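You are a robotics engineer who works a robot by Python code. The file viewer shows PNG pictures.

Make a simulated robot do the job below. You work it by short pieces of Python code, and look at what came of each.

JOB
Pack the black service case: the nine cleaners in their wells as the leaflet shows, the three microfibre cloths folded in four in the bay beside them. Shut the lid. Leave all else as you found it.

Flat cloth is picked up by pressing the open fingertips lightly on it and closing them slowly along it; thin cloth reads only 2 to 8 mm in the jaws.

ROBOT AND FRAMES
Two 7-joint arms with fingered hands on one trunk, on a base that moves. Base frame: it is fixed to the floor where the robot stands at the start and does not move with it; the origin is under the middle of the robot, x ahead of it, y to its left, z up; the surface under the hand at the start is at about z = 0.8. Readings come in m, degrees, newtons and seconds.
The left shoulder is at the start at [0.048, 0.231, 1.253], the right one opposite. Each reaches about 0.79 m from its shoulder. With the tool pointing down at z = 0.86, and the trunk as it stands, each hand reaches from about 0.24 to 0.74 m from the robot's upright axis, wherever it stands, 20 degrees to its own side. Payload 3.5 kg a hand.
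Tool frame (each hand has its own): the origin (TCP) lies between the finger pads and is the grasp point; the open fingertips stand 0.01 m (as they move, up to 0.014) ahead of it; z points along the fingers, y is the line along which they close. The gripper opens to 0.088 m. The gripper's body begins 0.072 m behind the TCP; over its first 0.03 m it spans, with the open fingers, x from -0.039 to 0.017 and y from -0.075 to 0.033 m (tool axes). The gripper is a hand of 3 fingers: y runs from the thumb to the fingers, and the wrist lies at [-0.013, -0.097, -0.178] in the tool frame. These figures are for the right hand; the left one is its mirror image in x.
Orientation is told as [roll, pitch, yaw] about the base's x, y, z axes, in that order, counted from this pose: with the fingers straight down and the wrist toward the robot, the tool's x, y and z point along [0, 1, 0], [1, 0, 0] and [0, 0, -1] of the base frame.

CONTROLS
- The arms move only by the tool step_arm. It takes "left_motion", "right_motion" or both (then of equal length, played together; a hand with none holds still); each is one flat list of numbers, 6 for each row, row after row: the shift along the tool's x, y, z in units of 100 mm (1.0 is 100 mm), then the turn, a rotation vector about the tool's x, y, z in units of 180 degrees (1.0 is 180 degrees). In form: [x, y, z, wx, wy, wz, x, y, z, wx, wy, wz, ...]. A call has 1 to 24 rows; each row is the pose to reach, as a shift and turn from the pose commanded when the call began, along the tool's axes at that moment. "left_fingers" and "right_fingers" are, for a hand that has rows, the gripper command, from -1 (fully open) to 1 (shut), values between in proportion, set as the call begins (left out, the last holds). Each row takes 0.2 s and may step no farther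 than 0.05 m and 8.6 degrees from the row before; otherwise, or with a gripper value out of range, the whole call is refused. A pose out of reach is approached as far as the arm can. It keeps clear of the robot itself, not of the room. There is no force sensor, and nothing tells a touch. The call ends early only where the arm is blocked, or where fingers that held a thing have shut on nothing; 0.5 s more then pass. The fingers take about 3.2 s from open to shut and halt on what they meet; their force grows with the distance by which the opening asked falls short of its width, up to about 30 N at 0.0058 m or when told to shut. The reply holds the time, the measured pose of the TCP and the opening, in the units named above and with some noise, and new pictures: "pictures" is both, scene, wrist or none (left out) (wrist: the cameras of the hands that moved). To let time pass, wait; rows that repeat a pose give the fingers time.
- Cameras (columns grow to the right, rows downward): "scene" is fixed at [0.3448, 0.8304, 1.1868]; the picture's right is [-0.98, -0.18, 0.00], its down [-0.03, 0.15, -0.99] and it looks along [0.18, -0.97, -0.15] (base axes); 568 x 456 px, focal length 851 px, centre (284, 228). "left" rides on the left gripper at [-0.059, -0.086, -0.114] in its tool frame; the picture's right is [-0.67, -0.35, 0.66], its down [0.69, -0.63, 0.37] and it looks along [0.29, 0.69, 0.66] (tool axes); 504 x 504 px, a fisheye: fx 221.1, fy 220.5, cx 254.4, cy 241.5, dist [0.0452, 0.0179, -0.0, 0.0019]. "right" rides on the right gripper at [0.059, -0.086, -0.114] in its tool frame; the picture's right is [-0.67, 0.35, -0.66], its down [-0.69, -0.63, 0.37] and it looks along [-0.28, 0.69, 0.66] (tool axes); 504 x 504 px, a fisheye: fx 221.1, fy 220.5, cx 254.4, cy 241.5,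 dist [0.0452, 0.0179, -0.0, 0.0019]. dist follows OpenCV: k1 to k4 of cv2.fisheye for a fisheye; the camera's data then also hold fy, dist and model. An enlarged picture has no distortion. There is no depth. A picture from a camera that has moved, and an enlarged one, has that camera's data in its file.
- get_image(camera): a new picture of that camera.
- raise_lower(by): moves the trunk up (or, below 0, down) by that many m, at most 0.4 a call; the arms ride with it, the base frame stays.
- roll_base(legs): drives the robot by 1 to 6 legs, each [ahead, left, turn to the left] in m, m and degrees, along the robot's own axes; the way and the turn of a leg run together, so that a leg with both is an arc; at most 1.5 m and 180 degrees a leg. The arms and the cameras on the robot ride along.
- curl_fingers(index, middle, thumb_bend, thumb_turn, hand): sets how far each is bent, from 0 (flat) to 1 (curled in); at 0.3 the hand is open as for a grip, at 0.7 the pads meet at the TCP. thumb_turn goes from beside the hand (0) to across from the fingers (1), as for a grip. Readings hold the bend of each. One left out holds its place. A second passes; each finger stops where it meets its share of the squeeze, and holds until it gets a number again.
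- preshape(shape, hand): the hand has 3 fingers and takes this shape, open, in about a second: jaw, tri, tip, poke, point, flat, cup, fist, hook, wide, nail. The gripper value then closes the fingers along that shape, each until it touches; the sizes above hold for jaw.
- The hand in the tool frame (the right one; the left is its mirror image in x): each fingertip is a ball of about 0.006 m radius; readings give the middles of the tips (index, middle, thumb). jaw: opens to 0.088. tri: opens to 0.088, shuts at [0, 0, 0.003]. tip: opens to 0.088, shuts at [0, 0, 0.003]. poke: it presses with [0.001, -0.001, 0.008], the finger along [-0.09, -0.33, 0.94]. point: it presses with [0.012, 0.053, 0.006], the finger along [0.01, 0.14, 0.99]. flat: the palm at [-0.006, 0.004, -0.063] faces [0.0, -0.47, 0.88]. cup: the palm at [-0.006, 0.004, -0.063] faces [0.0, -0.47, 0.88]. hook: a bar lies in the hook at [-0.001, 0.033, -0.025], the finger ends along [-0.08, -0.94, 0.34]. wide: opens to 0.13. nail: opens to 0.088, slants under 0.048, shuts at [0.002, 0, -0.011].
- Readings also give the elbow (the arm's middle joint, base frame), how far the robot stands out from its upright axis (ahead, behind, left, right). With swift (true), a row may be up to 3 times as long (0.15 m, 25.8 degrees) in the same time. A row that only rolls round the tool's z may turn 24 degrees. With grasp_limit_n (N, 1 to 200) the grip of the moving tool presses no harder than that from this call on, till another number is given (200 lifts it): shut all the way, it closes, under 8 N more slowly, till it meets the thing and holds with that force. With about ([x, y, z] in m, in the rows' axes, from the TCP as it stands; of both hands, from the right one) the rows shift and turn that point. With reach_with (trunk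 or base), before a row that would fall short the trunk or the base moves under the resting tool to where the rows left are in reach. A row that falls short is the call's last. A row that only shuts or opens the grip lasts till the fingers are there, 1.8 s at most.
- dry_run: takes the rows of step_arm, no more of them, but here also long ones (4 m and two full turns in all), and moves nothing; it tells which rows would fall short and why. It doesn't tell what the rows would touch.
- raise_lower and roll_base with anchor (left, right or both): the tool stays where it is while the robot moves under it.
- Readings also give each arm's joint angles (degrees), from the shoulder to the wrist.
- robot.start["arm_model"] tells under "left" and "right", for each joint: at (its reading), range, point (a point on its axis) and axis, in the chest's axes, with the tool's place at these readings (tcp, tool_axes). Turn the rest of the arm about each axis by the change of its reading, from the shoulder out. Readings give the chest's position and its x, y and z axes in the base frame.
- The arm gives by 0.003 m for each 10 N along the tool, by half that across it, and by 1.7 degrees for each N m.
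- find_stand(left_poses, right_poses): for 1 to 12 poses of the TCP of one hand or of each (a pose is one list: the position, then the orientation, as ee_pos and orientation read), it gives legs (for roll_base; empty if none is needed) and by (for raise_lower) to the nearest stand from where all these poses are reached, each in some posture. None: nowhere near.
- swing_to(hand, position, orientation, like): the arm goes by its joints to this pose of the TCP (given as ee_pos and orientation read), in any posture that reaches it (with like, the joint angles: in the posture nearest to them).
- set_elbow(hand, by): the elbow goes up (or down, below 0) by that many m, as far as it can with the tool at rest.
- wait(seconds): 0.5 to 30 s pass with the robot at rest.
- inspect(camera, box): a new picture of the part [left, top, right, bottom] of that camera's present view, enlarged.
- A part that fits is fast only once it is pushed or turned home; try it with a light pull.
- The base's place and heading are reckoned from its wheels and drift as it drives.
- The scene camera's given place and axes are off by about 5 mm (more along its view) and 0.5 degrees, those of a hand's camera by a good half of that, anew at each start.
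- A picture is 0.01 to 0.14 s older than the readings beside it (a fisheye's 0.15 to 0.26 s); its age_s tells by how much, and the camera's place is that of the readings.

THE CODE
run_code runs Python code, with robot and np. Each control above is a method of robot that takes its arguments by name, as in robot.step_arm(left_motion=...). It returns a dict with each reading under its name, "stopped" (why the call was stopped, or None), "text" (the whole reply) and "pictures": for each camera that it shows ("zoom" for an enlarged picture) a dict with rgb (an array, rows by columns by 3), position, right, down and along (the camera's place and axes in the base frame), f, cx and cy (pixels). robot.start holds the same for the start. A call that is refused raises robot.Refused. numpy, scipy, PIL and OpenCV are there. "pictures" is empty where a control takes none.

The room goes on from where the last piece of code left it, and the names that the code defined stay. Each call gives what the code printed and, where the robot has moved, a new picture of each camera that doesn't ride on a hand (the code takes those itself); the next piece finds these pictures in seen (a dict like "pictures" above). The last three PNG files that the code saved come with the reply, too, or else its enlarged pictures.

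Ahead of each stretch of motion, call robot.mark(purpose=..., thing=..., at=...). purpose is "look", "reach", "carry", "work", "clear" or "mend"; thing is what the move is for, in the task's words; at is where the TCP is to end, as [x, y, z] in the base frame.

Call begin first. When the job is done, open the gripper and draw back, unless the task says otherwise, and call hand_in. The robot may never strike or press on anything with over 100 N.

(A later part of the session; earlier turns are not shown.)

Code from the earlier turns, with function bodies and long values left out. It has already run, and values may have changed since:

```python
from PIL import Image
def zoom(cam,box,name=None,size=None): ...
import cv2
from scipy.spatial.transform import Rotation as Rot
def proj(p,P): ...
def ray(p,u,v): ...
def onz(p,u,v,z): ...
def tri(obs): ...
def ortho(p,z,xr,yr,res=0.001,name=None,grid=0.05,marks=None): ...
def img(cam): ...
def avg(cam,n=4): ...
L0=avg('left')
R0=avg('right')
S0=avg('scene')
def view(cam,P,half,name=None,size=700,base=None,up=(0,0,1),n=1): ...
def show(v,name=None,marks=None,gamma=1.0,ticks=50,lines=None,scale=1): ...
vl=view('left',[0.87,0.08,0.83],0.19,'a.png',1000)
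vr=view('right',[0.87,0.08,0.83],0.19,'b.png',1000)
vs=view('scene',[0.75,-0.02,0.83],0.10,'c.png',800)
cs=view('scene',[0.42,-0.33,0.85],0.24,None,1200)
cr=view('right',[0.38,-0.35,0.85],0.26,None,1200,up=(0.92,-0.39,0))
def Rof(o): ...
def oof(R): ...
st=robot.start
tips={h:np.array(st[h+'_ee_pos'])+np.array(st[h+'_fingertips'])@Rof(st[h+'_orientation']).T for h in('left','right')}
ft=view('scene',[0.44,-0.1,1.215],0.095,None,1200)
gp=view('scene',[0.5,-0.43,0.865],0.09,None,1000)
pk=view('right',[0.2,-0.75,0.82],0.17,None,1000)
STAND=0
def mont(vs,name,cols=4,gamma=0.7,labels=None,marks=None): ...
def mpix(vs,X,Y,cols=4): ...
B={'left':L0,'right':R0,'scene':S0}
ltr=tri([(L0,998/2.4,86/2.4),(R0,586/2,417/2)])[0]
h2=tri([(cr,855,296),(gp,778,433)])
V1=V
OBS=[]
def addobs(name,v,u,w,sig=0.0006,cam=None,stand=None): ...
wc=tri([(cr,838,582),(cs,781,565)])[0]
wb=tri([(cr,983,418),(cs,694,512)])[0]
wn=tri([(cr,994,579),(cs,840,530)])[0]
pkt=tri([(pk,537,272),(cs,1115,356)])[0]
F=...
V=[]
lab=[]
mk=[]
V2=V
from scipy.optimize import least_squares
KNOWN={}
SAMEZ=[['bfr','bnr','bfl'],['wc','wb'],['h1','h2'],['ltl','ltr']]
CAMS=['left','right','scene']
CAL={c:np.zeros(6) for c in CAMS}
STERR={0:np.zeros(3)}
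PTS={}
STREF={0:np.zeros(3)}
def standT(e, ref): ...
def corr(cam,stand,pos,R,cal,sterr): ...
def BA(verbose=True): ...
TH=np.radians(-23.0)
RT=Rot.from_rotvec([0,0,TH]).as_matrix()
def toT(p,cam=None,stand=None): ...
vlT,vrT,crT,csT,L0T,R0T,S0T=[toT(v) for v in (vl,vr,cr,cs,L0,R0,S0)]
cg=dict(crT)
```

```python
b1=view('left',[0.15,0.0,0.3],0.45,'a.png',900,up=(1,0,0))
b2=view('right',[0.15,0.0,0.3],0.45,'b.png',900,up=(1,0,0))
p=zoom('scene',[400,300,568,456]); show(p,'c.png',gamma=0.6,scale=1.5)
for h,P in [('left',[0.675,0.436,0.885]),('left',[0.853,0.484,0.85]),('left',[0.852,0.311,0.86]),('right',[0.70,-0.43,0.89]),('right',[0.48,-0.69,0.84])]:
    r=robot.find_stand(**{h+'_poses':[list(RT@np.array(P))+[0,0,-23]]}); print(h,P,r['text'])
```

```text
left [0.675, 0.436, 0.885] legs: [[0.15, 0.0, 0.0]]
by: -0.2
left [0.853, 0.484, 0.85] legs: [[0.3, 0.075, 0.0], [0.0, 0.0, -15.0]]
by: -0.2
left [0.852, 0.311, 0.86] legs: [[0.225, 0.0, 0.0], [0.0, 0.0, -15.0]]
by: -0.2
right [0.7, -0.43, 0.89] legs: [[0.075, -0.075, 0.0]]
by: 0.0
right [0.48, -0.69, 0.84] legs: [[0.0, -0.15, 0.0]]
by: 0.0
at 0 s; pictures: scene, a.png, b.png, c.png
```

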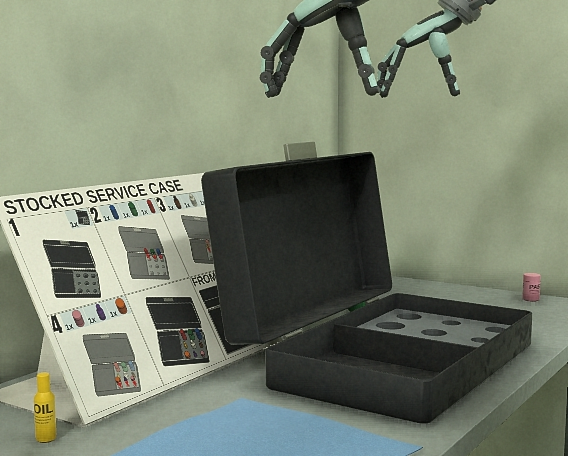

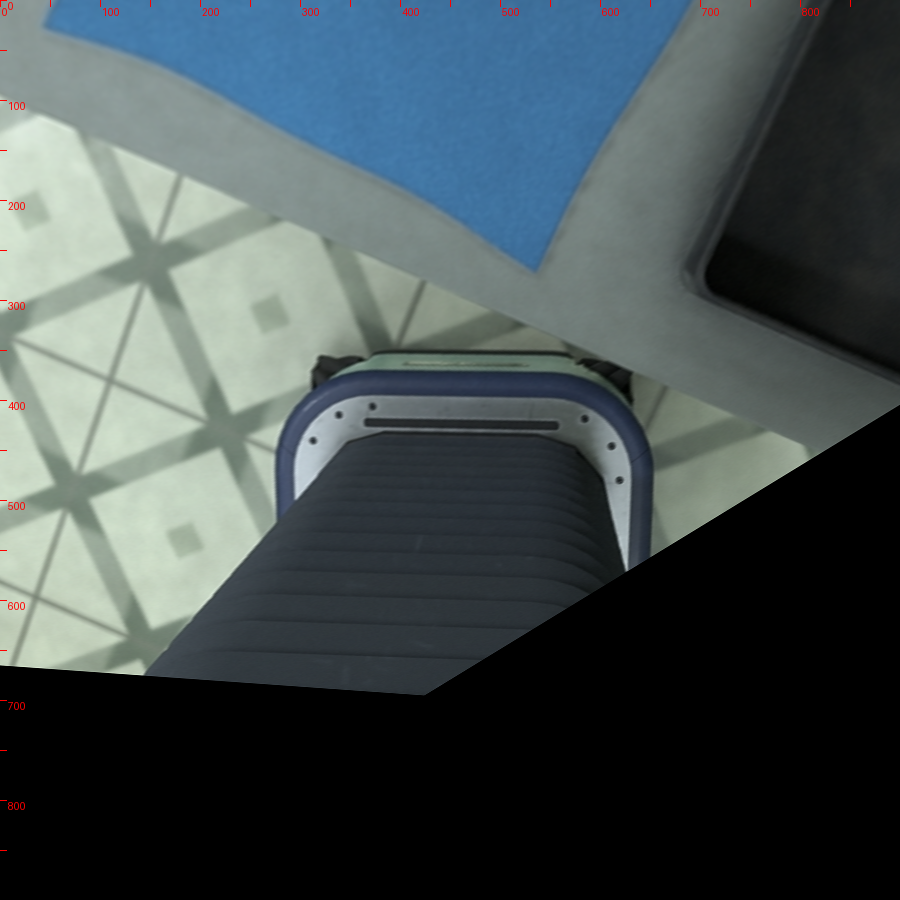

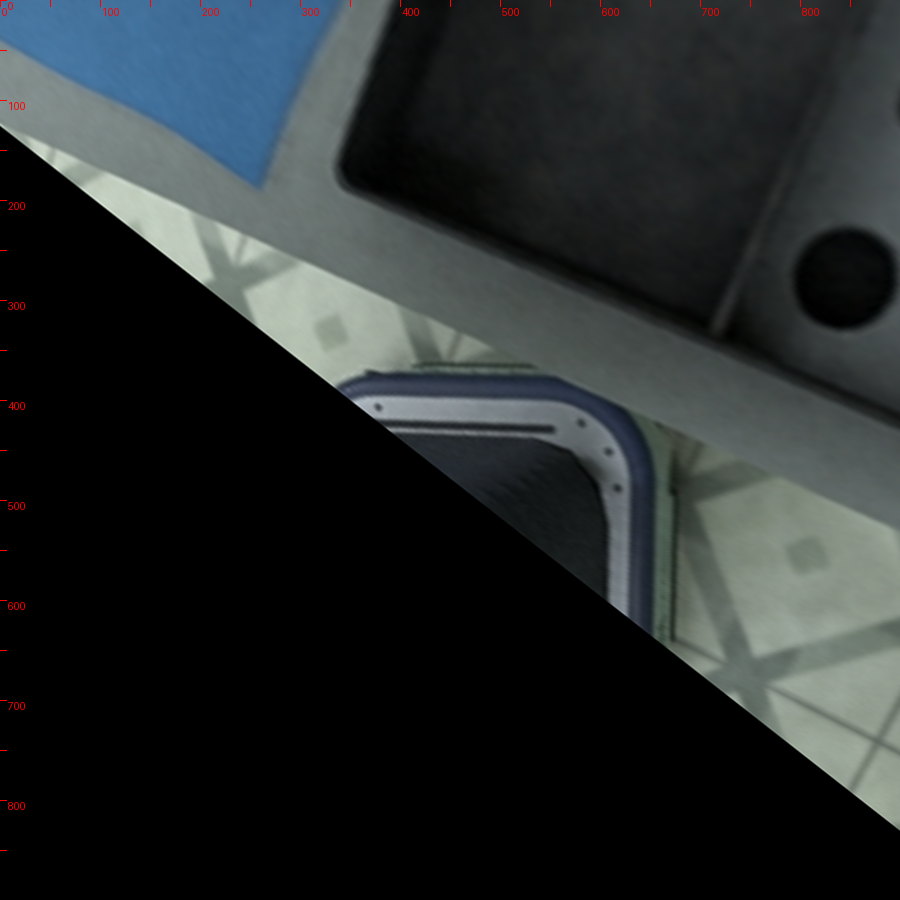

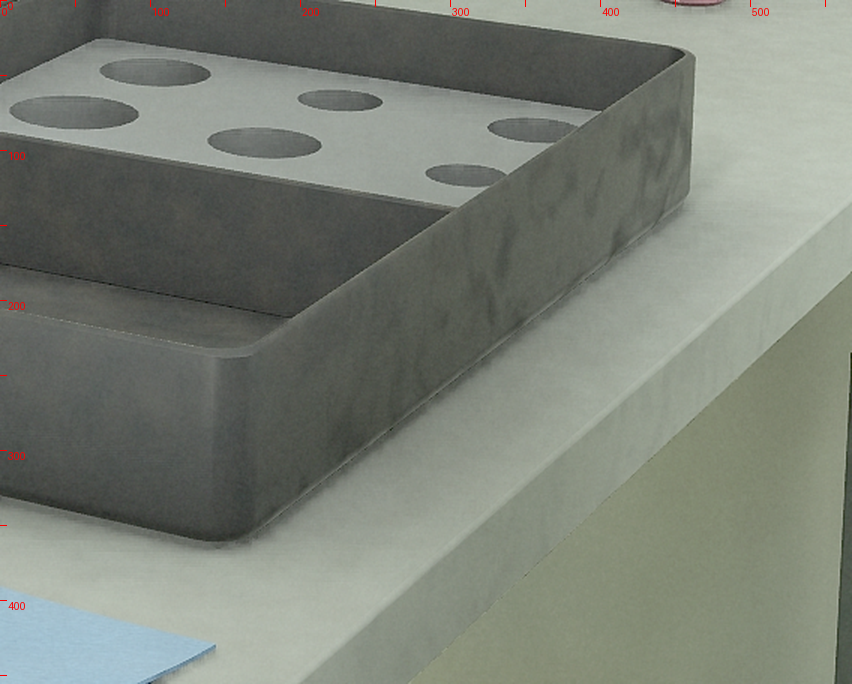

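```python
for v,c in((b1,'left'),(b2,'right')): v['cam']=c;v['stand']=0
def toW(p):
    q=toT(p)
    for k in('position','right','down','along'): q[k]=RT@q[k]
    return q
b1w,b2w=toW(b1),toW(b2)
for a,b in [((585,418),(582,422)),((373,406),(378,407)),((619,480),(617,488)),((570,448),(568,450))]:
    print(tri([(b1w,*a),(b2w,*b)]))
z=tri([(b1w,585,418),(b2w,582,422)])[0][2]
print(onz(b1w,460,432,z),onz(b1w,460,372,z),onz(b1w,460,351,0.1),onz(b1w,655,480,z))
# column edge in the scene camera
d=ray(toW(S0),566,420);o=toW(S0)['position']
for y in (0.12,0,-0.12,-0.8): print(o+d*(y-o[1])/d[1])
AM=robot.start['arm_model']
def fk(h,q):
    m=AM[h];dq=np.radians(np.array(q)-m['at'])
    R=np.eye(3);t=np.zeros(3);pts=[];axs=[]
    for i in range(7):
        a=np.array(m['axis'][i]);a/=np.linalg.norm(a);p=np.array(m['point'][i])
        pts.append(R@p+t);axs.append(R@a)
        Ri=Rot.from_rotvec(a*dq[i]).as_matrix()
        t=R@(p-Ri@p)+t;R=R@Ri
    return R@np.array(m['tcp'])+t,R@np.array(m['tool_axes']).T,np.array(pts),np.array(axs)
C0=np.array(st['chest position']);CR0=np.array(st['chest axes']).T
for h in('left','right'):
    p,R,pts,ax=fk(h,st[h+'_joint angles']);print(C0+CR0@p,oof(CR0@R),'\n',C0+pts@CR0.T)
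r=robot.dry_run(left_motion=[2.0,3.0,3.1,0,0,0]);print(r['text'])
```

```text
(array([ 0.1827, -0.128 ,  0.2571]), [0.0001, 0.0001])
(array([0.1919, 0.0902, 0.2594]), [0.0003, 0.0003])
(array([ 0.1186, -0.1645,  0.259 ]), [0.0, 0.0])
(array([ 0.1528, -0.114 ,  0.2584]), [0.0016, 0.0016])
[ 0.1658 -0.      0.2571] [0.2284 0.0001 0.2571] [0.2297 0.012  0.1   ] [ 0.1189 -0.2013  0.2571]
[0.2381 0.12   0.9227]
[0.22   0.     0.8774]
[ 0.2019 -0.12    0.8322]
[ 0.0995 -0.8     0.5757]
[ 0.4648 -0.0222  1.198 ] [-0.0432 -0.0106  0.0655] 
 [[ 0.0292  0.173   1.2245]
 [ 0.0478  0.2314  1.2526]
 [ 0.1217  0.2506  1.3008]
 [ 0.3027  0.268   1.4113]
 [ 0.3404  0.1798  1.4099]
 [ 0.3678 -0.0095  1.3758]
 [ 0.401  -0.0096  1.3319]]
[ 0.3796 -0.4085  1.1983] [ 0.0764 -0.095   0.1568] 
 [[ 0.0291 -0.173   1.2245]
 [ 0.0407 -0.2393  1.2272]
 [ 0.0208 -0.3061  1.2847]
 [ 0.0026 -0.4673  1.4224]
 [ 0.0985 -0.467   1.4194]
 [ 0.2825 -0.4217  1.3759]
 [ 0.3156 -0.4216  1.3321]]
left hand would fall short: row 1 (row 1: the arm is stretched; short by 0.076 m and 0.0 degrees; the last pose is in reach with the trunk moved by -0.2 m; with reach_with the robot looks for a place from which the rows are in reach)
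left fingertips at the last pose, as now bent (base frame): [[0.815, 0.172, 0.886], [0.816, 0.186, 0.885], [0.716, 0.177, 0.887]]
at 0 s; pictures: scene
```

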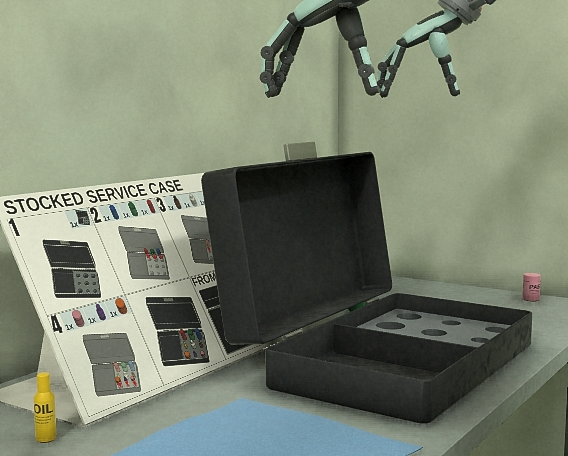

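```python
RNG=np.array(AM['left']['range'])
AX={h:np.array([np.array(a)/np.linalg.norm(a) for a in AM[h]['axis']]) for h in AM}
PT={h:np.array(AM[h]['point']) for h in AM}
def rodr(a,t):
    K=np.array([[0,-a[2],a[1]],[a[2],0,-a[0]],[-a[1],a[0],0]]);return np.eye(3)+np.sin(t)*K+(1-np.cos(t))*K@K
def fk(h,q):
    m=AM[h];dq=np.radians(np.array(q)-m['at']);R=np.eye(3);t=np.zeros(3);pts=np.zeros((7,3));axs=np.zeros((7,3))
    for i in range(7):
        a=AX[h][i];p=PT[h][i];pts[i]=R@p+t;axs[i]=R@a;Ri=rodr(a,dq[i]);t=R@(p-Ri@p)+t;R=R@Ri
    return R@np.array(m['tcp'])+t,R@np.array(m['tool_axes']).T,pts,axs
def ik(h,p,R,q0,it=60,center=0.0):
    q=np.array(q0,float)
    for k in range(it):
        pp,RR,pts,ax=fk(h,q)
        e=np.r_[p-pp,0.2*Rot.from_matrix(R@RR.T).as_rotvec()]
        if np.linalg.norm(e)<2e-4 and (center==0 or k>25):break
        J=np.vstack([np.cross(ax,pp-pts).T,0.2*ax.T])
        free=np.ones(7)
        for _ in range(2):
            Jf=J*free;Ji=Jf.T@np.linalg.inv(Jf@Jf.T+1e-4*np.eye(6));dq=Ji@e
            if center and k<25:
                u=(q-RNG.mean(1))/(np.ptp(RNG,axis=1)/2);dq+=(np.eye(7)-Ji@Jf)@(-center*u**3*free)
            dq=np.degrees(dq);bad=((q<=RNG[:,0]+.01)&(dq<0))|((q>=RNG[:,1]-.01)&(dq>0))
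            if not bad.any():break
            free[bad]=0
        dq*=min(1,20/max(1e-9,np.abs(dq).max()));q=np.clip(q+dq,RNG[:,0],RNG[:,1])
    return q,np.linalg.norm(e)
def margin(q): return np.minimum(q-RNG[:,0],RNG[:,1]-q).min()
rng=np.random.default_rng(0)
def sols(h,P,o,C=C0,CR=CR0,n=40):
    p=CR.T@(np.array(P)-C);R=CR.T@Rof(o);out=[]
    for _ in range(n):
        q,e=ik(h,p,R,rng.uniform(RNG[:,0],RNG[:,1]),100,center=0.5)
        if e<1e-3 and not any(np.abs(q-x).max()<20 for x in out): out.append(q)
    return sorted(out,key=lambda q:-margin(q))
for h,P,o in [('right',[0.45,-0.15,0.9],[0,0,10]),('left',[0.45,0.15,0.9],[0,0,-10]),('right',[0.3,-0.12,0.85],[0,0,10])]:
    print(h,P)
    for q in sols(h,P,o,C0-[0,0,0.1]):
        print('  ',q.round(0),round(margin(q)),(C0-[0,0,0.1]+CR0@fk(h,q)[2][3]).round(2))
```

```text
right [0.45, -0.15, 0.9]
   [  38.   40.  -30.  125.   72. -117.   85.] 19 [ 0.22 -0.4   0.95]
   [ 66.  63. -67. 126.  70. -87.  98.] 18 [ 0.26 -0.45  1.1 ]
   [ 88.  66. -93. 126.  66. -72. 105.] 18 [ 0.27 -0.44  1.18]
   [  91.   66.  -96.  126. -153.   70. -112.] 11 [ 0.27 -0.43  1.19]
   [ 27. -13.   4. 124. 118. 138. 116.] 10 [ 0.17 -0.16  0.86]
left [0.45, 0.15, 0.9]
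   [  27.   -0.   -3.  124.   55. -140.   56.] 20 [0.18 0.22 0.86]
   [  37.   38.  -29.  124.   72. -119.   84.] 20 [0.22 0.39 0.94]
   [ 67.  63. -68. 126.  70. -86.  98.] 18 [0.26 0.45 1.1 ]
   [ 88.  66. -93. 126.  66. -72. 105.] 18 [0.27 0.44 1.18]
   [  93.   65.  -99.  126. -152.   68. -110.] 12 [0.28 0.43 1.2 ]
   [ 27. -13.   4. 124. 118. 138. 116.] 10 [0.17 0.16 0.86]
right [0.3, -0.12, 0.85]
at 0 s; pictures: none, as the robot has not moved
```

```python
S={'r':robot.start}      # last readings
CMD={}                   # commanded pose per hand, odometry frame
def meas(h,r=None):
    r=r or S['r']; return np.array(r[h+'_ee_pos'],float),Rof(r[h+'_orientation'])
def resync(hs=('left','right')):
    for h in hs: CMD[h]=meas(h)
resync()
def O2T(p,R=None,stand=None):
    s=STAND if stand is None else stand
    Rz,t=standT(STERR[s],STREF[s]);q=RT.T@(Rz@np.asarray(p,float)+t)
    return q if R is None else (q,RT.T@Rz@R)
def T2O(p,R=None):
    Rz,t=standT(STERR[STAND],STREF[STAND]);q=Rz.T@(RT@np.asarray(p,float)-t)
    return q if R is None else (q,Rz.T@RT@R)
def baseT():
    x,y,a=S['r']['robot x, y, heading'];p=O2T([x,y,0]);return np.array([p[0],p[1],a+np.degrees(STERR[STAND][2]-TH)])
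def chestT():
    return O2T(S['r']['chest position'],np.array(S['r']['chest axes']).T)
def status(hs=('left','right')):
    r=S['r'];print('t',r['time'],'stopped',r['stopped'],'base',baseT().round(3),'trunk',r['trunk travel left (down, up)'],'out',r['stands out'])
    for h in hs:
        p,R=O2T(*meas(h));pc,Rc=O2T(*CMD[h])
        print(' ',h,p.round(4),oof(R).round(1),'err mm',((p-pc)*1e3).round(1),'w',r[h+'_width'],'q',r[h+'_joint angles'],'elb',O2T(r[h+'_elbow']).round(2))
def mark(purpose,thing,at): robot.mark(purpose=purpose,thing=thing,at=[float(x) for x in T2O(at)])
def roll(x,y,a=0.0,anchor=None):
    global STAND
    b=baseT();th=np.radians(a-b[2]);c,s=np.cos(np.radians(b[2])),np.sin(np.radians(b[2]))
    d=np.array([[c,s],[-s,c]])@np.array([x-b[0],y-b[1]])
    if abs(th)>1e-4: d=np.linalg.solve(np.array([[np.sin(th),np.cos(th)-1],[1-np.cos(th),np.sin(th)]])/th,d)
    kw={'anchor':anchor} if anchor else {}
    old=S['r']['robot x, y, heading']
    r=robot.roll_base(legs=[[float(d[0]),float(d[1]),float(np.degrees(th))]],**kw);S['r']=r
    ref=np.array([*r['robot x, y, heading'][:2],0.]);Rz,t=standT(STERR[STAND],STREF[STAND])
    n=max(STERR)+1;STREF[n]=ref;STERR[n]=np.array([*(Rz@ref+t-ref)[:2],STERR[STAND][2]]);STAND=n
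    resync();return r
def trunk(by,anchor=None):
    kw={'anchor':anchor} if anchor else {}
    r=robot.raise_lower(by=by,**kw);S['r']=r;resync();return r
mark('reach','blue cleaner',[0.675,0.436,0.885])
r=roll(0.10,0.42,0)
print(r['text']);status()
```

```text
time: 3.1
left_ee_pos: [0.6827, 0.1481, 1.1961]
left_orientation: [0.0, 0.2, -23.4]
left_width: 0.0877
left_shape: jaw
left_bend: [0.3, 0.3, 0.3, 0.97]
left_fingertips: [[-0.0049, 0.0483, 0.0015], [0.0086, 0.0491, 0.0031], [0.0003, -0.0499, 0.0007]]
left_joint angles: [122.4, 39.3, -88.4, 100.6, 111.0, -91.9, 116.9]
left_elbow: [0.646, 0.481, 1.411]
right_ee_pos: [0.4508, -0.1725, 1.1957]
right_orientation: [0.1, 0.2, -23.3]
right_width: 0.0877
right_shape: jaw
right_bend: [0.3, 0.3, 0.3, 0.97]
right_fingertips: [[0.0051, 0.0489, 0.0024], [-0.0086, 0.0497, 0.0032], [0.0003, -0.05, 0.001]]
right_joint angles: [34.7, 134.3, -30.0, 121.5, -76.3, 48.3, -172.3]
right_elbow: [0.079, -0.075, 1.422]
trunk travel left (down, up): [-0.301, 0.153]
robot x, y, heading: [0.2629, 0.3543, -23.2]
stands out: [0.53, 0.26, 0.32, 0.54]
chest position: [0.255, 0.3575, 1.2259]
chest axes: [[0.9158, -0.3961, -0.0663], [0.397, 0.9178, 0.0002], [0.0608, -0.0265, 0.9978]]
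t 3.1 stopped None base [ 0.104  0.429 -0.2  ] trunk [-0.301, 0.153] out [0.53, 0.26, 0.32, 0.54]
  left [0.5706 0.4031 1.1961] [-0.   0.2 -0.4] err mm [0. 0. 0.] w 0.0877 q [122.4, 39.3, -88.4, 100.6, 111.0, -91.9, 116.9] elb [0.41 0.7  1.41]
  right [0.4824 0.0174 1.1957] [ 0.1  0.2 -0.3] err mm [0. 0. 0.] w 0.0877 q [34.7, 134.3, -30.0, 121.5, -76.3, 48.3, -172.3] elb [ 0.1  -0.04  1.42]
at 3 s; pictures: scene
```

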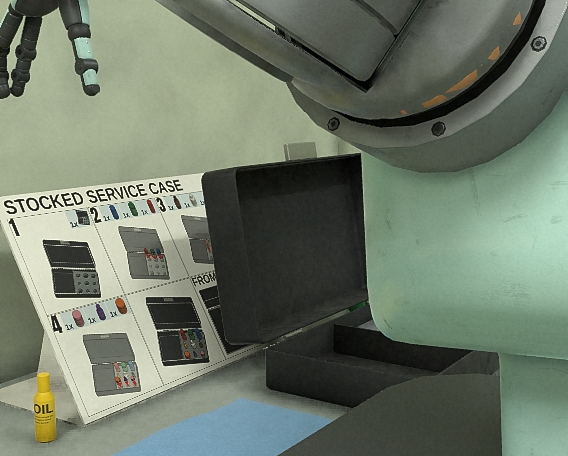

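```python
def snap(cam,n=1):
    p=avg(cam,n) if n>1 else dict(img(cam))
    p['cam']=cam;p['stand']=STAND;p['base']={k:p[k] for k in('right','down','along')}
    return toT(p)
def vw(b,P,half,size=400,up=(0,0,1),n=1):
    """b: fresh snap. virtual view round bench point P"""
    cam=b['cam'];P=np.asarray(P,float)
    a=P-b['position'];dist=np.linalg.norm(a);a/=dist
    r=np.cross(a,np.array(up,float));r/=np.linalg.norm(r);d=np.cross(a,r)
    uv=proj(b,[P+half*(i*r+j*d) for i in(-1,0,1) for j in(-1,0,1)]);H,W=b['rgb'].shape[:2]
    lo=uv.min(0);hi=uv.max(0)
    box=[int(max(0,lo[0])),int(max(0,lo[1])),int(min(W,hi[0]+1)),int(min(H,hi[1]+1))]
    f=size/2*dist/half
    U,V=np.meshgrid(np.arange(size),np.arange(size))
    Q=b['position']+a+((U-size/2)/f)[...,None]*r+((V-size/2)/f)[...,None]*d
    try:
        zs=[robot.inspect(camera=cam,box=box)['pictures']['zoom'] for _ in range(n)]
        z=dict(zs[-1]);z.update(cam=cam,stand=b['stand'],base=b['base'])
        z['rgb']=np.mean([q['rgb'].astype(float) for q in zs],0).round().astype(np.uint8);z=toT(z)
    except robot.Refused as e:
        z=b
    m=proj(z,Q).astype(np.float32)
    rgb=cv2.remap(z['rgb'],m[...,0],m[...,1],cv2.INTER_CUBIC)
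    v=dict(position=b['position'],right=r,down=d,along=a,f=f,cx=size/2,cy=size/2,rgb=rgb,cam=cam,stand=b['stand'],base=b['base'])
    # raw (uncalibrated, odometry) twin, for later calibration
    M=np.array([b['raw'][k] for k in('right','down','along')]).T@np.array([b[k] for k in('right','down','along')])
    raw=dict(v);raw['position']=b['raw']['position']
    for k in('right','down','along'): raw[k]=M@v[k]
    v['raw']=raw
    return v
def recal(v): return toT(v['raw'])
def PTt(n): return RT.T@PTS[n]
def ob(n,v,u,w,sig=0.0006): addobs(n,v['raw'],u,w,sig)
def obm(vs,lst,cols=4,sig=0.0006):
    for n,X,Y in lst:
        v,u,w=mpix(vs,X,Y,cols);ob(n,v,u,w,sig)
L1=snap('left',3);R1=snap('right',3)
show(L1,'a.png',scale=2,gamma=0.8);show(R1,'b.png',scale=2,gamma=0.8)
PTS['yfr']=RT@onz(vlT,352,846,0.8055)
V=[];lab=[]
for b,ns in((L1,'bfr bnr bfl yfr lbl ltl ytop h1'),(R1,'bfr bnr bfl yfr lbl ltl ytop h1 h2 wc wb ltr')):
    for n in ns.split():
        V.append(vw(b,PTt(n),0.03,300));lab.append(n+' '+b['cam'])
mont(V,'c.png',labels=lab)
```

```text
at 3 s; pictures: a.png, b.png, c.png
```

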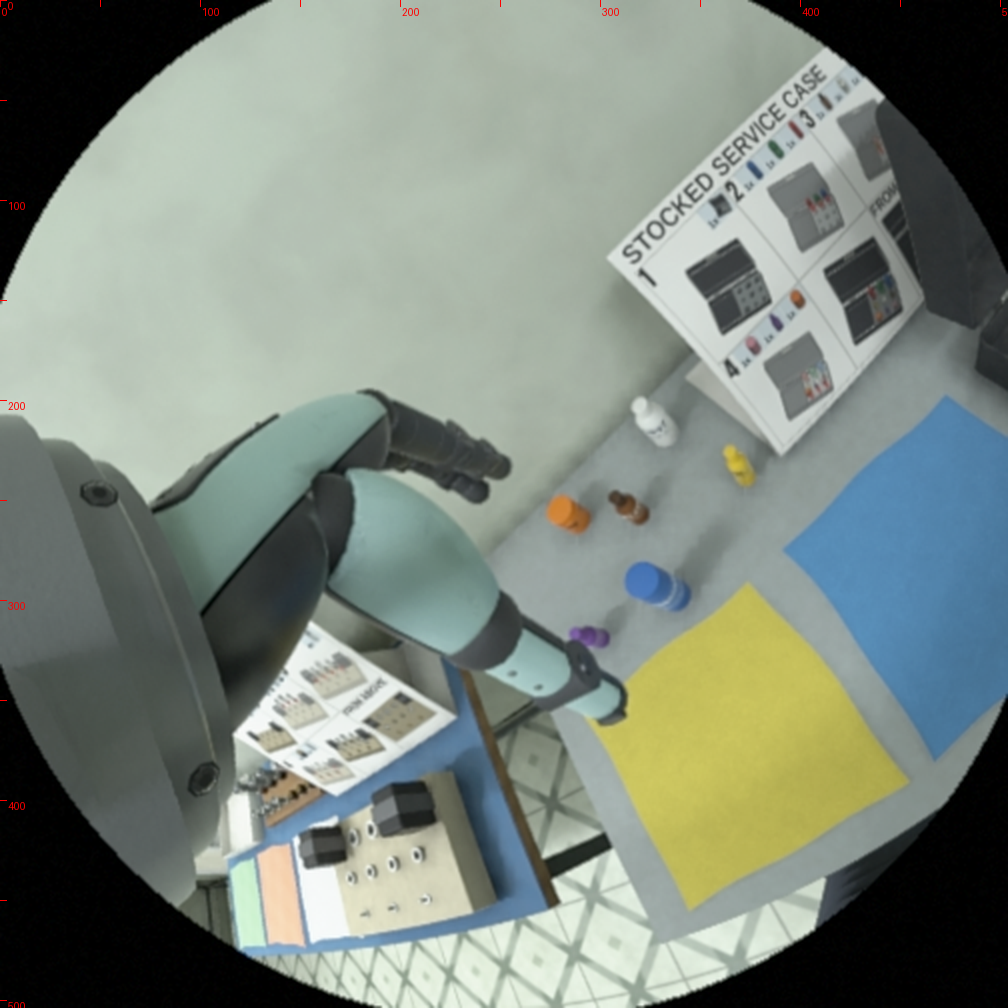

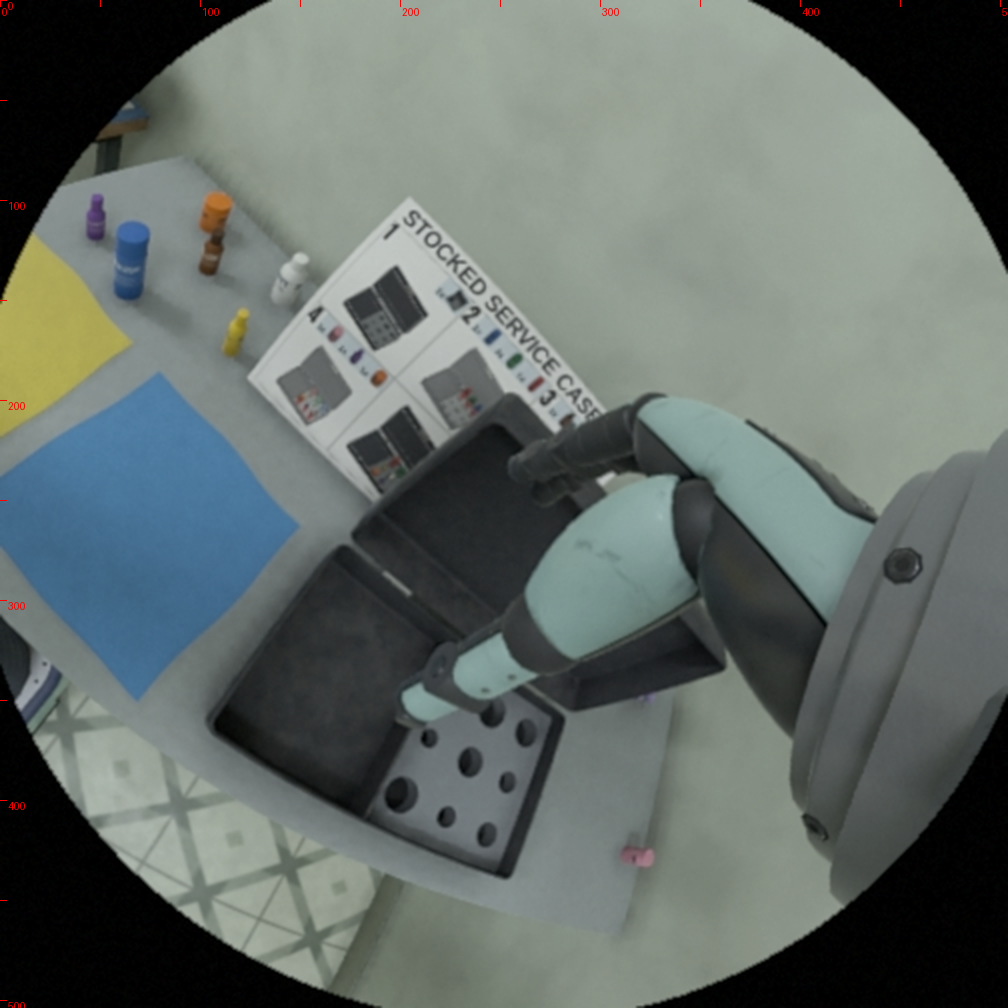

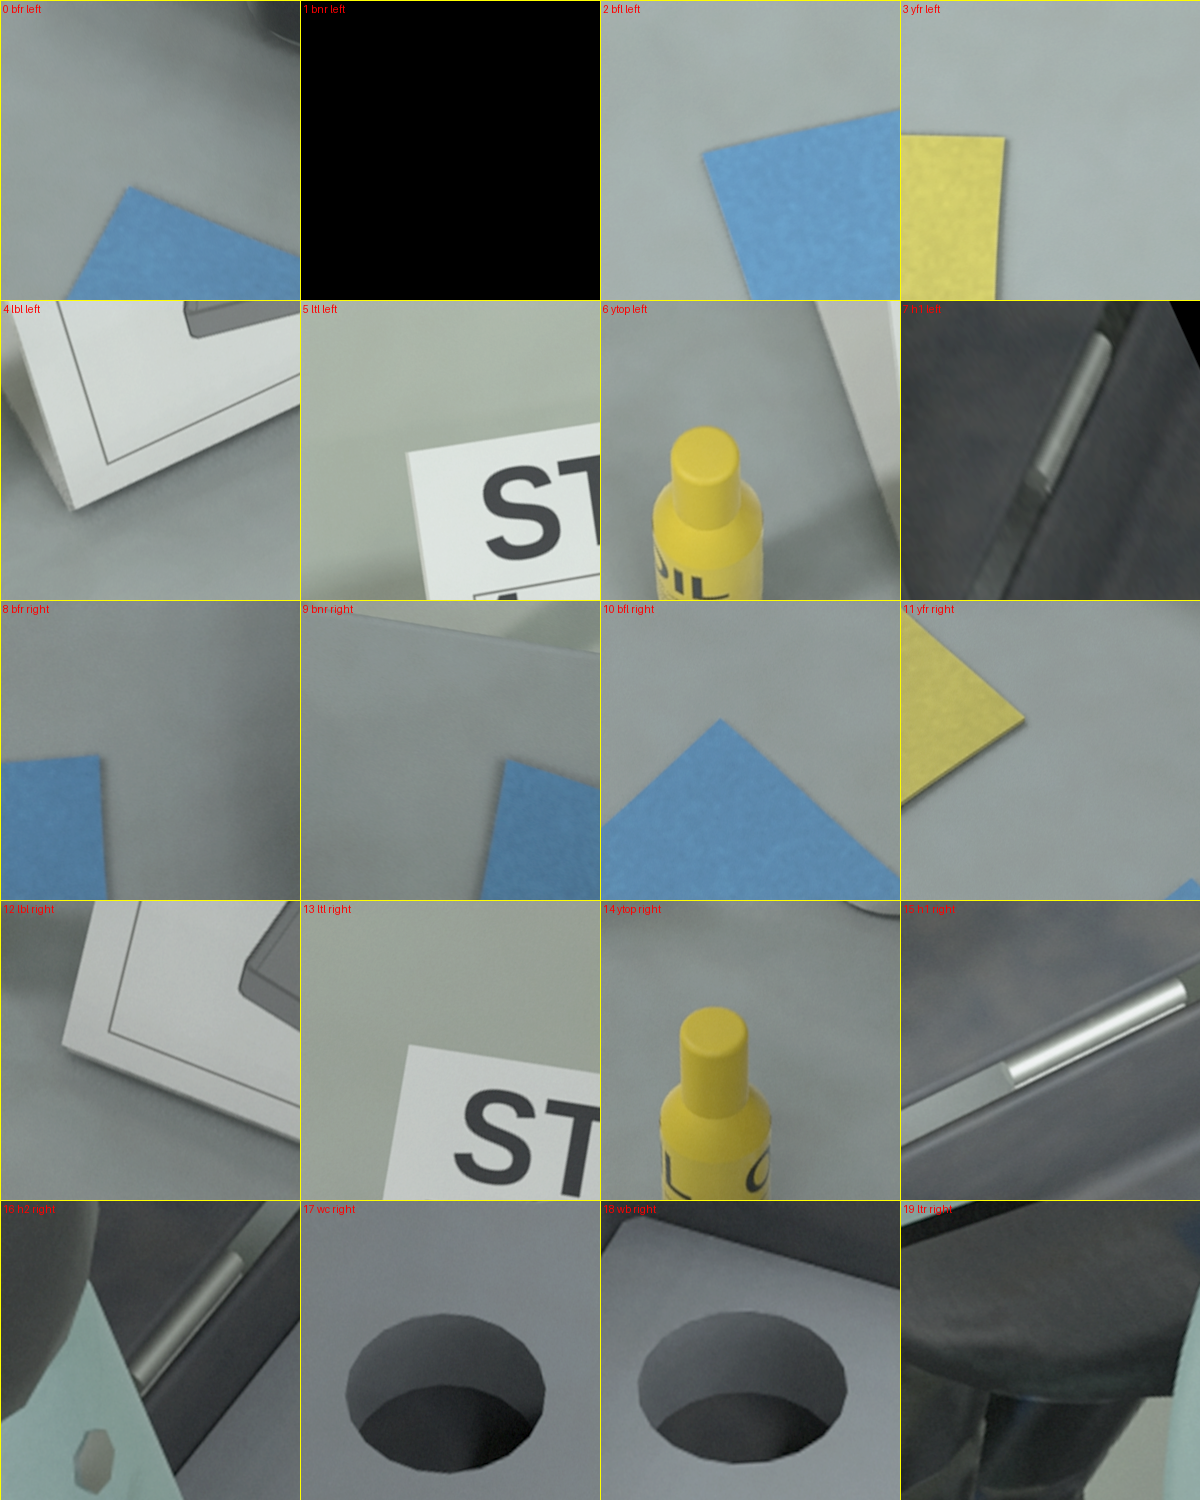

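```python
obm(V,[('bfr',129,186),('bfl',702,153),('yfr',1005,137),('lbl',108,464),('ltl',409,452),('ytop',705,455),('h1',1038,484),
('bfr',100,755),('bnr',506,757),('bfl',720,718),('yfr',1025,717),('lbl',109,1031),('ltl',409,1045),('ytop',714,1031),('h1',1008,1075),('wc',445.5,1393),('wb',742.5,1387.5)])
addobs('yfr',vl,352,846,0.001);addobs('yfr',vr,208,737,0.001)
SAMEZ[0].append('yfr')
SHOT={}
def BA(verbose=True,only=None):
    names=sorted({o[0] for o in OBS if o[0] not in KNOWN}); stands=sorted({o[2] for o in OBS if o[2]!=0 and o[1]!='scene'})
    keys=[(o[1],)+tuple(np.round(o[3],5)) for o in OBS]; shots=sorted({k for k in keys if k[0]!='scene'})
    x0=[CAL[c] for c in CAMS]+[STERR[s] for s in stands]
    for n in names:
        if n not in PTS:
            A=np.eye(3)*1e-9;b=np.zeros(3)
            for o in OBS:
                if o[0]==n: M=np.eye(3)-np.outer(o[5],o[5]);A+=M;b+=M@o[3]
            PTS[n]=np.linalg.solve(A,b)
        x0.append(PTS[n])
    x0+=[SHOT.get(k,np.zeros(6)) for k in shots]
    x0=np.concatenate(x0)
    grp={}
    for i,k in enumerate(keys): grp.setdefault(k+(OBS[i][2],),[]).append(i)
    def unp(x):
        cal={c:x[6*i:6*i+6] for i,c in enumerate(CAMS)};k=18;se={0:np.zeros(3)}
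        for s in stands: se[s]=x[k:k+3];k+=3
        pts={n:x[k+3*i:k+3*i+3] for i,n in enumerate(names)};pts.update(KNOWN);k+=3*len(names)
        sh={s:x[k+6*i:k+6*i+6] for i,s in enumerate(shots)};return cal,se,pts,sh
    def res(x):
        cal,se,pts,sh=unp(x);r0=np.zeros((len(OBS),3));r=[]
        for k,idx in grp.items():
            n,cam,s,pos,R,d,sig=OBS[idx[0]];p,dR=corr(cam,s,pos,R,cal,se)
            for i in idx:
                p1,dR1=p,dR
                if cam!='scene' and OBS[i][0] not in KNOWN:
                    e=sh[k[:4]];p1=p+e[:3];dd=dR@OBS[i][5];dd=dd+np.cross(e[3:],dd)
                else: dd=dR@OBS[i][5]
                q=pts[OBS[i][0]]-p1;q/=np.linalg.norm(q);r0[i]=(q-dd)/OBS[i][6]
        r.append(r0.ravel())
        for c in CAMS:
            k=1 if c=='scene' else 0.6
            r.append(cal[c]/np.array([.004*k,.004*k,.006*k,.007*k,.007*k,.007*k]))
        for s in stands: r.append(se[s]/np.array([.1,.1,.1]))
        for s in shots: r.append(sh[s]/np.array([.0005]*3+[.0012]*3))
        for g in SAMEZ:
            z=np.array([pts[n][2] for n in g if n in pts])
            if len(z)>1: r.append((z-z.mean())/0.0003)
        return np.concatenate(r)
    Sx=least_squares(res,x0,x_scale=0.001,loss='soft_l1',max_nfev=30)
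    cal,se,pts,sh=unp(Sx.x);CAL.update(cal);STERR.update(se);PTS.update({n:pts[n] for n in names});SHOT.update(sh)
    sd=np.sqrt(np.diag(np.linalg.pinv(Sx.jac.T@Sx.jac)))
    if verbose:
        for i,c in enumerate(CAMS): print(c,(cal[c][:3]*1e3).round(1),np.degrees(cal[c][3:]).round(2),'+-',(sd[6*i:6*i+3]*1e3).round(1),np.degrees(sd[6*i+3:6*i+6]).round(2))
        for s in stands: print('stand',s,(se[s][:2]*1e3).round(1),np.degrees(se[s][2]).round(2))
        k=18+3*len(stands)
        for i,n in enumerate(names):
            if only is None or n in only: print(n,RT.T@pts[n],(sd[k+3*i:k+3*i+3]*1e3).round(1))
        for s in shots[-0:] if only is None else []: print(s[0],(sh[s][:3]*1e3).round(1),np.degrees(sh[s][3:]).round(2))
        e=np.linalg.norm(res(Sx.x)[:3*len(OBS)].reshape(-1,3),axis=1)
        print('rms',np.sqrt((e**2).mean()).round(2),[(OBS[i][0],OBS[i][1],OBS[i][2],float(round(e[i],1))) for i in np.argsort(-e)[:6]])
BA()
L1=recal(L1);R1=recal(R1)
BOT={'blue':[0.6749,0.4361,0.904],'brown':[0.7915,0.4115,0.8774],'white':[0.8521,0.3108,0.8937],'yellow':[0.7274,0.2819,0.8813],'orange':[0.8529,0.4844,0.8581],'purple':[0.693,0.551,0.868]}
V=[];lab=[]
for n,P in BOT.items():
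    for b in (L1,R1):
        V.append(vw(b,[P[0],P[1],(P[2]+0.803)/2],0.06,400));lab.append(n+' '+b['cam'])
mont(V,'c.png',labels=lab,gamma=0.8)
```

```text
left [-2.1  0.9  5.7] [-0.03 -0.15  0.13] +- [0.7 0.7 1. ] [0.14 0.12 0.11]
right [ 0.6 -0.6  5.1] [-0.16  0.09  0.03] +- [0.7 0.7 1. ] [0.12 0.12 0.1 ]
scene [ 0.4 -3.4  1.8] [-0.11 -0.16 -0.03] +- [2.2 1.9 3.7] [0.1  0.12 0.11]
stand 1 [ -7.  -11.4] 0.34
bfl [0.6327 0.3106 0.8058] [1.5 1.2 1.6]
bfr [0.6205 0.0523 0.8057] [1.2 0.9 1.6]
bnr [0.3597 0.0683 0.8058] [1.  1.  1.6]
h1 [ 0.6213 -0.0499  0.8605] [1.1 0.9 1.5]
h2 [ 0.6215 -0.2883  0.8605] [1.1 1.3 1.5]
lbl [0.7169 0.2256 0.8153] [1.6 1.1 1.7]
ltl [0.8634 0.2351 1.067 ] [1.8 1.1 1.1]
ltr [ 0.8635 -0.1822  1.067 ] [1.7 1.3 1.1]
pkt [ 0.4801 -0.69    0.853 ] [1.7 3.1 2.3]
wb [ 0.5736 -0.3461  0.8328] [1.1 1.4 1.6]
wc [ 0.5    -0.2788  0.8328] [1.  1.2 1.6]
yfr [0.6314 0.3613 0.8059] [1.6 1.4 1.6]
ytop [0.7271 0.2817 0.8812] [1.6 1.2 1.5]
left [-0.  -0.1  0. ] [-0.01 -0.02 -0.01]
left [ 0.   0.1 -0.1] [0.02 0.01 0.01]
right [0.1 0.1 0.1] [-0.02  0.01  0.01]
right [-0.  -0.1  0.1] [ 0.   -0.03 -0.01]
rms 0.63 [('iL', 'scene', 0, 2.8), ('iR', 'right', 0, 1.3), ('thL', 'scene', 0, 1.2), ('mL', 'left', 0, 1.0), ('thL', 'left', 0, 1.0), ('h1', 'right', 0, 0.9)]
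at 3 s; pictures: c.png
```

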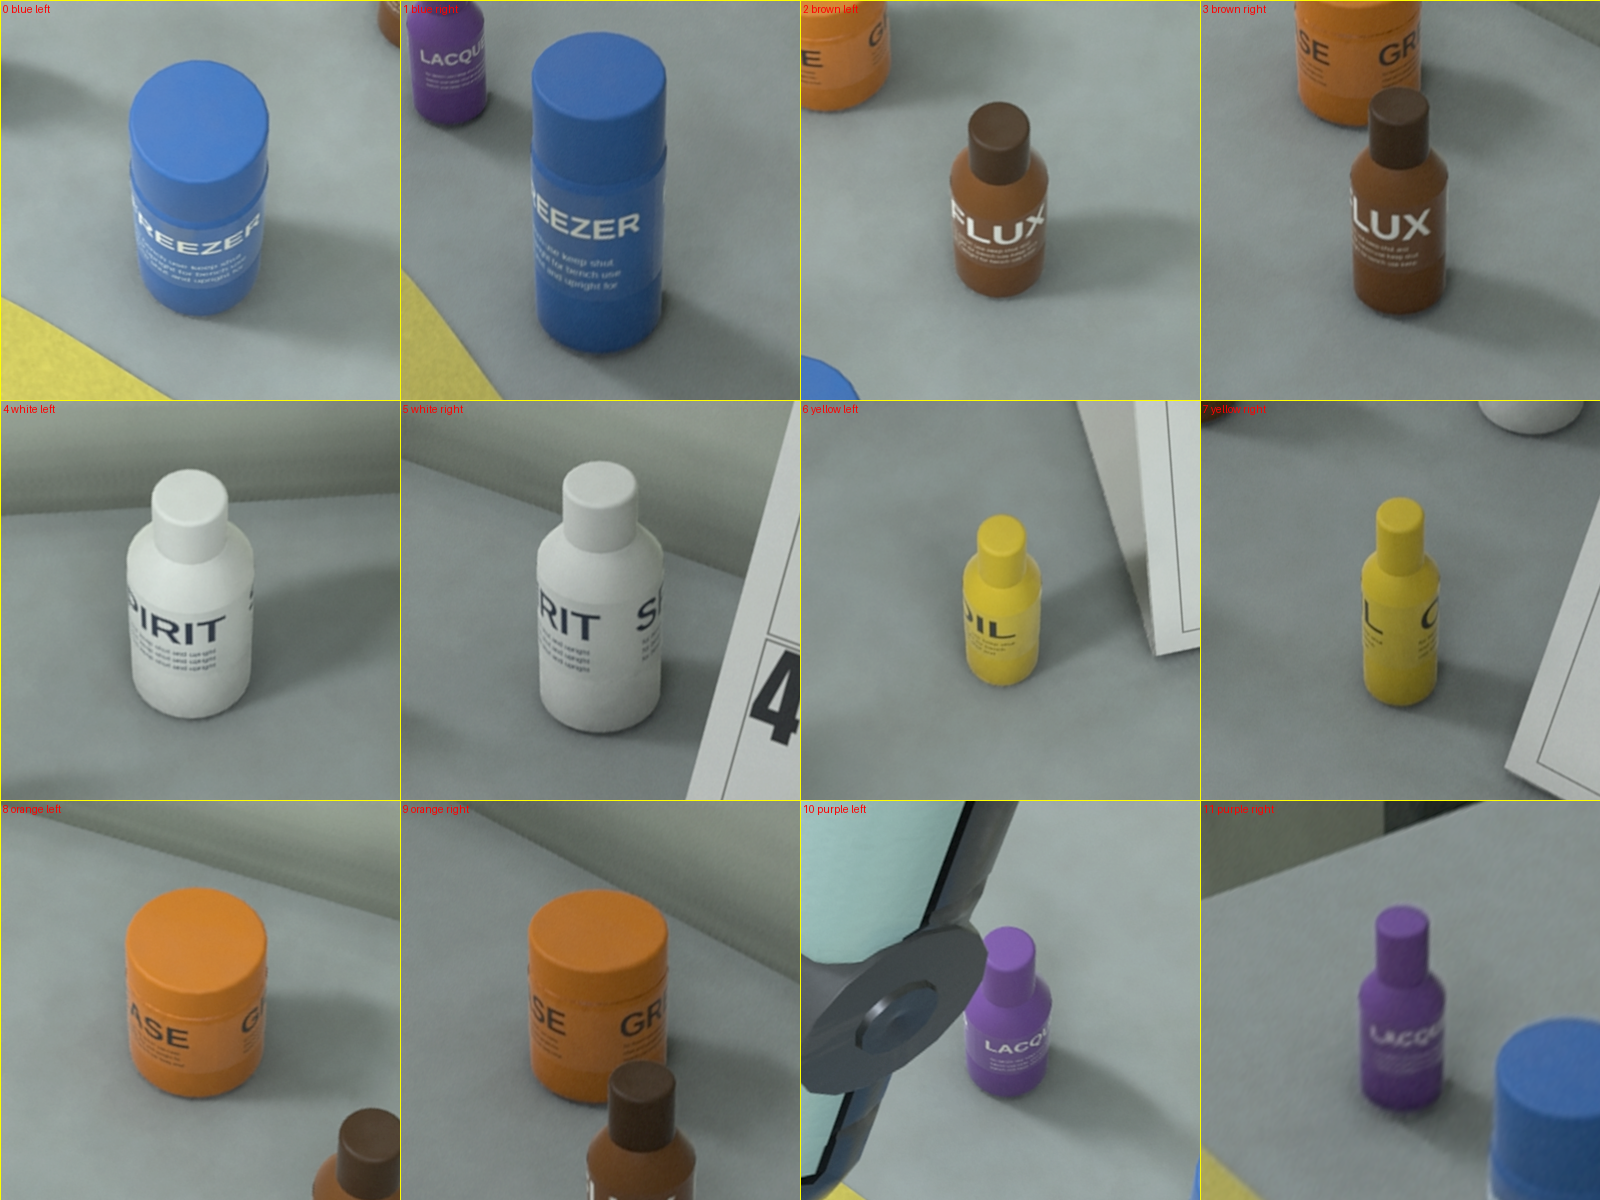

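```python
VB=V
tops={'blue':((199,121),(599.5,76)),'brown':((999,125),(1399,107)),'white':((190,497),(600.5,484)),'yellow':((1001,535),(1400,515)),'orange':((196,941),(598,931)),'purple':((1009,949),(1402,921))}
wid={'blue':(531,666,160),'brown':(1351,1447,180),'white':(537,663,565),'yellow':(1361.5,1440,580),'orange':(528,668,968),'purple':(1359,1445,998)}
bottoms={'blue':(600,352),'brown':(1399,314),'white':(601,732),'yellow':(1400,705),'orange':(596,1103),'purple':(1402,1109)}
DIA={};SH={}
for n,(a,b) in tops.items():
    P,e=tri([mpix(VB,*a),mpix(VB,*b)]);BOT[n]=P
    x0,x1,y=wid[n];v,u,w=mpix(VB,(x0+x1)/2,y);d=ray(v,u,w)
    t=np.linalg.norm((P-v['position'])[:2])/np.linalg.norm(d[:2]);Q=v['position']+t*d
    DIA[n]=(x1-x0)/v['f']*t;SH[n]=Q[2]
    v,u,w=mpix(VB,*bottoms[n]);d=ray(v,u,w);t=(np.linalg.norm((P-v['position'])[:2])-DIA[n]/2+0.0005)/np.linalg.norm(d[:2])
    print(n,P,e,'dia',round(DIA[n],4),'shoulder z',round(Q[2],4),'bottom z',round((v['position']+t*d)[2],4))
ZF=0.8328
fo=vw(R1,[0.5,-0.2788,ZF],0.12,900,up=(1,0,0),n=3)
crT=toT(cr)
WELL={}
for i,row in enumerate([['red','green','blue'],['yellow','white','brown'],['orange','purple','pink']]):
    for j,n in enumerate(row): WELL[n]=np.array([0.5-0.0737*(i-1),-0.2788-0.0673*(j-1),ZF])
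WD={'red':.034,'green':.044,'blue':.041,'yellow':.024,'white':.039,'brown':.03,'orange':.043,'purple':.027,'pink':.033}
def circ(c,r,n=48): 
    a=np.linspace(0,2*np.pi,n);return np.asarray(c)+r*np.stack([np.cos(a),np.sin(a),0*a],1)
show(fo,'a.png',gamma=0.7,lines=[circ(WELL[n],WD[n]/2) for n in WELL])
show(crT,None,gamma=0.7,lines=[circ(WELL[n],WD[n]/2) for n in WELL]).crop((600,320,1120,840)).resize((1040,1040),Image.LANCZOS).save('b.png')
```

```text
blue [0.6757 0.437  0.902 ] [0.0003, 0.0003] dia 0.0399 shoulder z 0.8689 bottom z 0.8055
brown [0.7926 0.4123 0.8757] [0.0006, 0.0006] dia 0.0287 shoulder z 0.8469 bottom z 0.8045
white [0.8574 0.3133 0.8886] [0.0003, 0.0003] dia 0.0377 shoulder z 0.8572 bottom z 0.8049
yellow [0.7274 0.2816 0.8804] [0.0003, 0.0003] dia 0.0233 shoulder z 0.8515 bottom z 0.805
orange [0.8545 0.4865 0.8545] [0.0003, 0.0003] dia 0.0418 shoulder z 0.8406 bottom z 0.8052
purple [0.6913 0.5462 0.8696] [0.0005, 0.0005] dia 0.0256 shoulder z 0.8404 bottom z 0.8071
at 3 s; pictures: a.png, b.png
```

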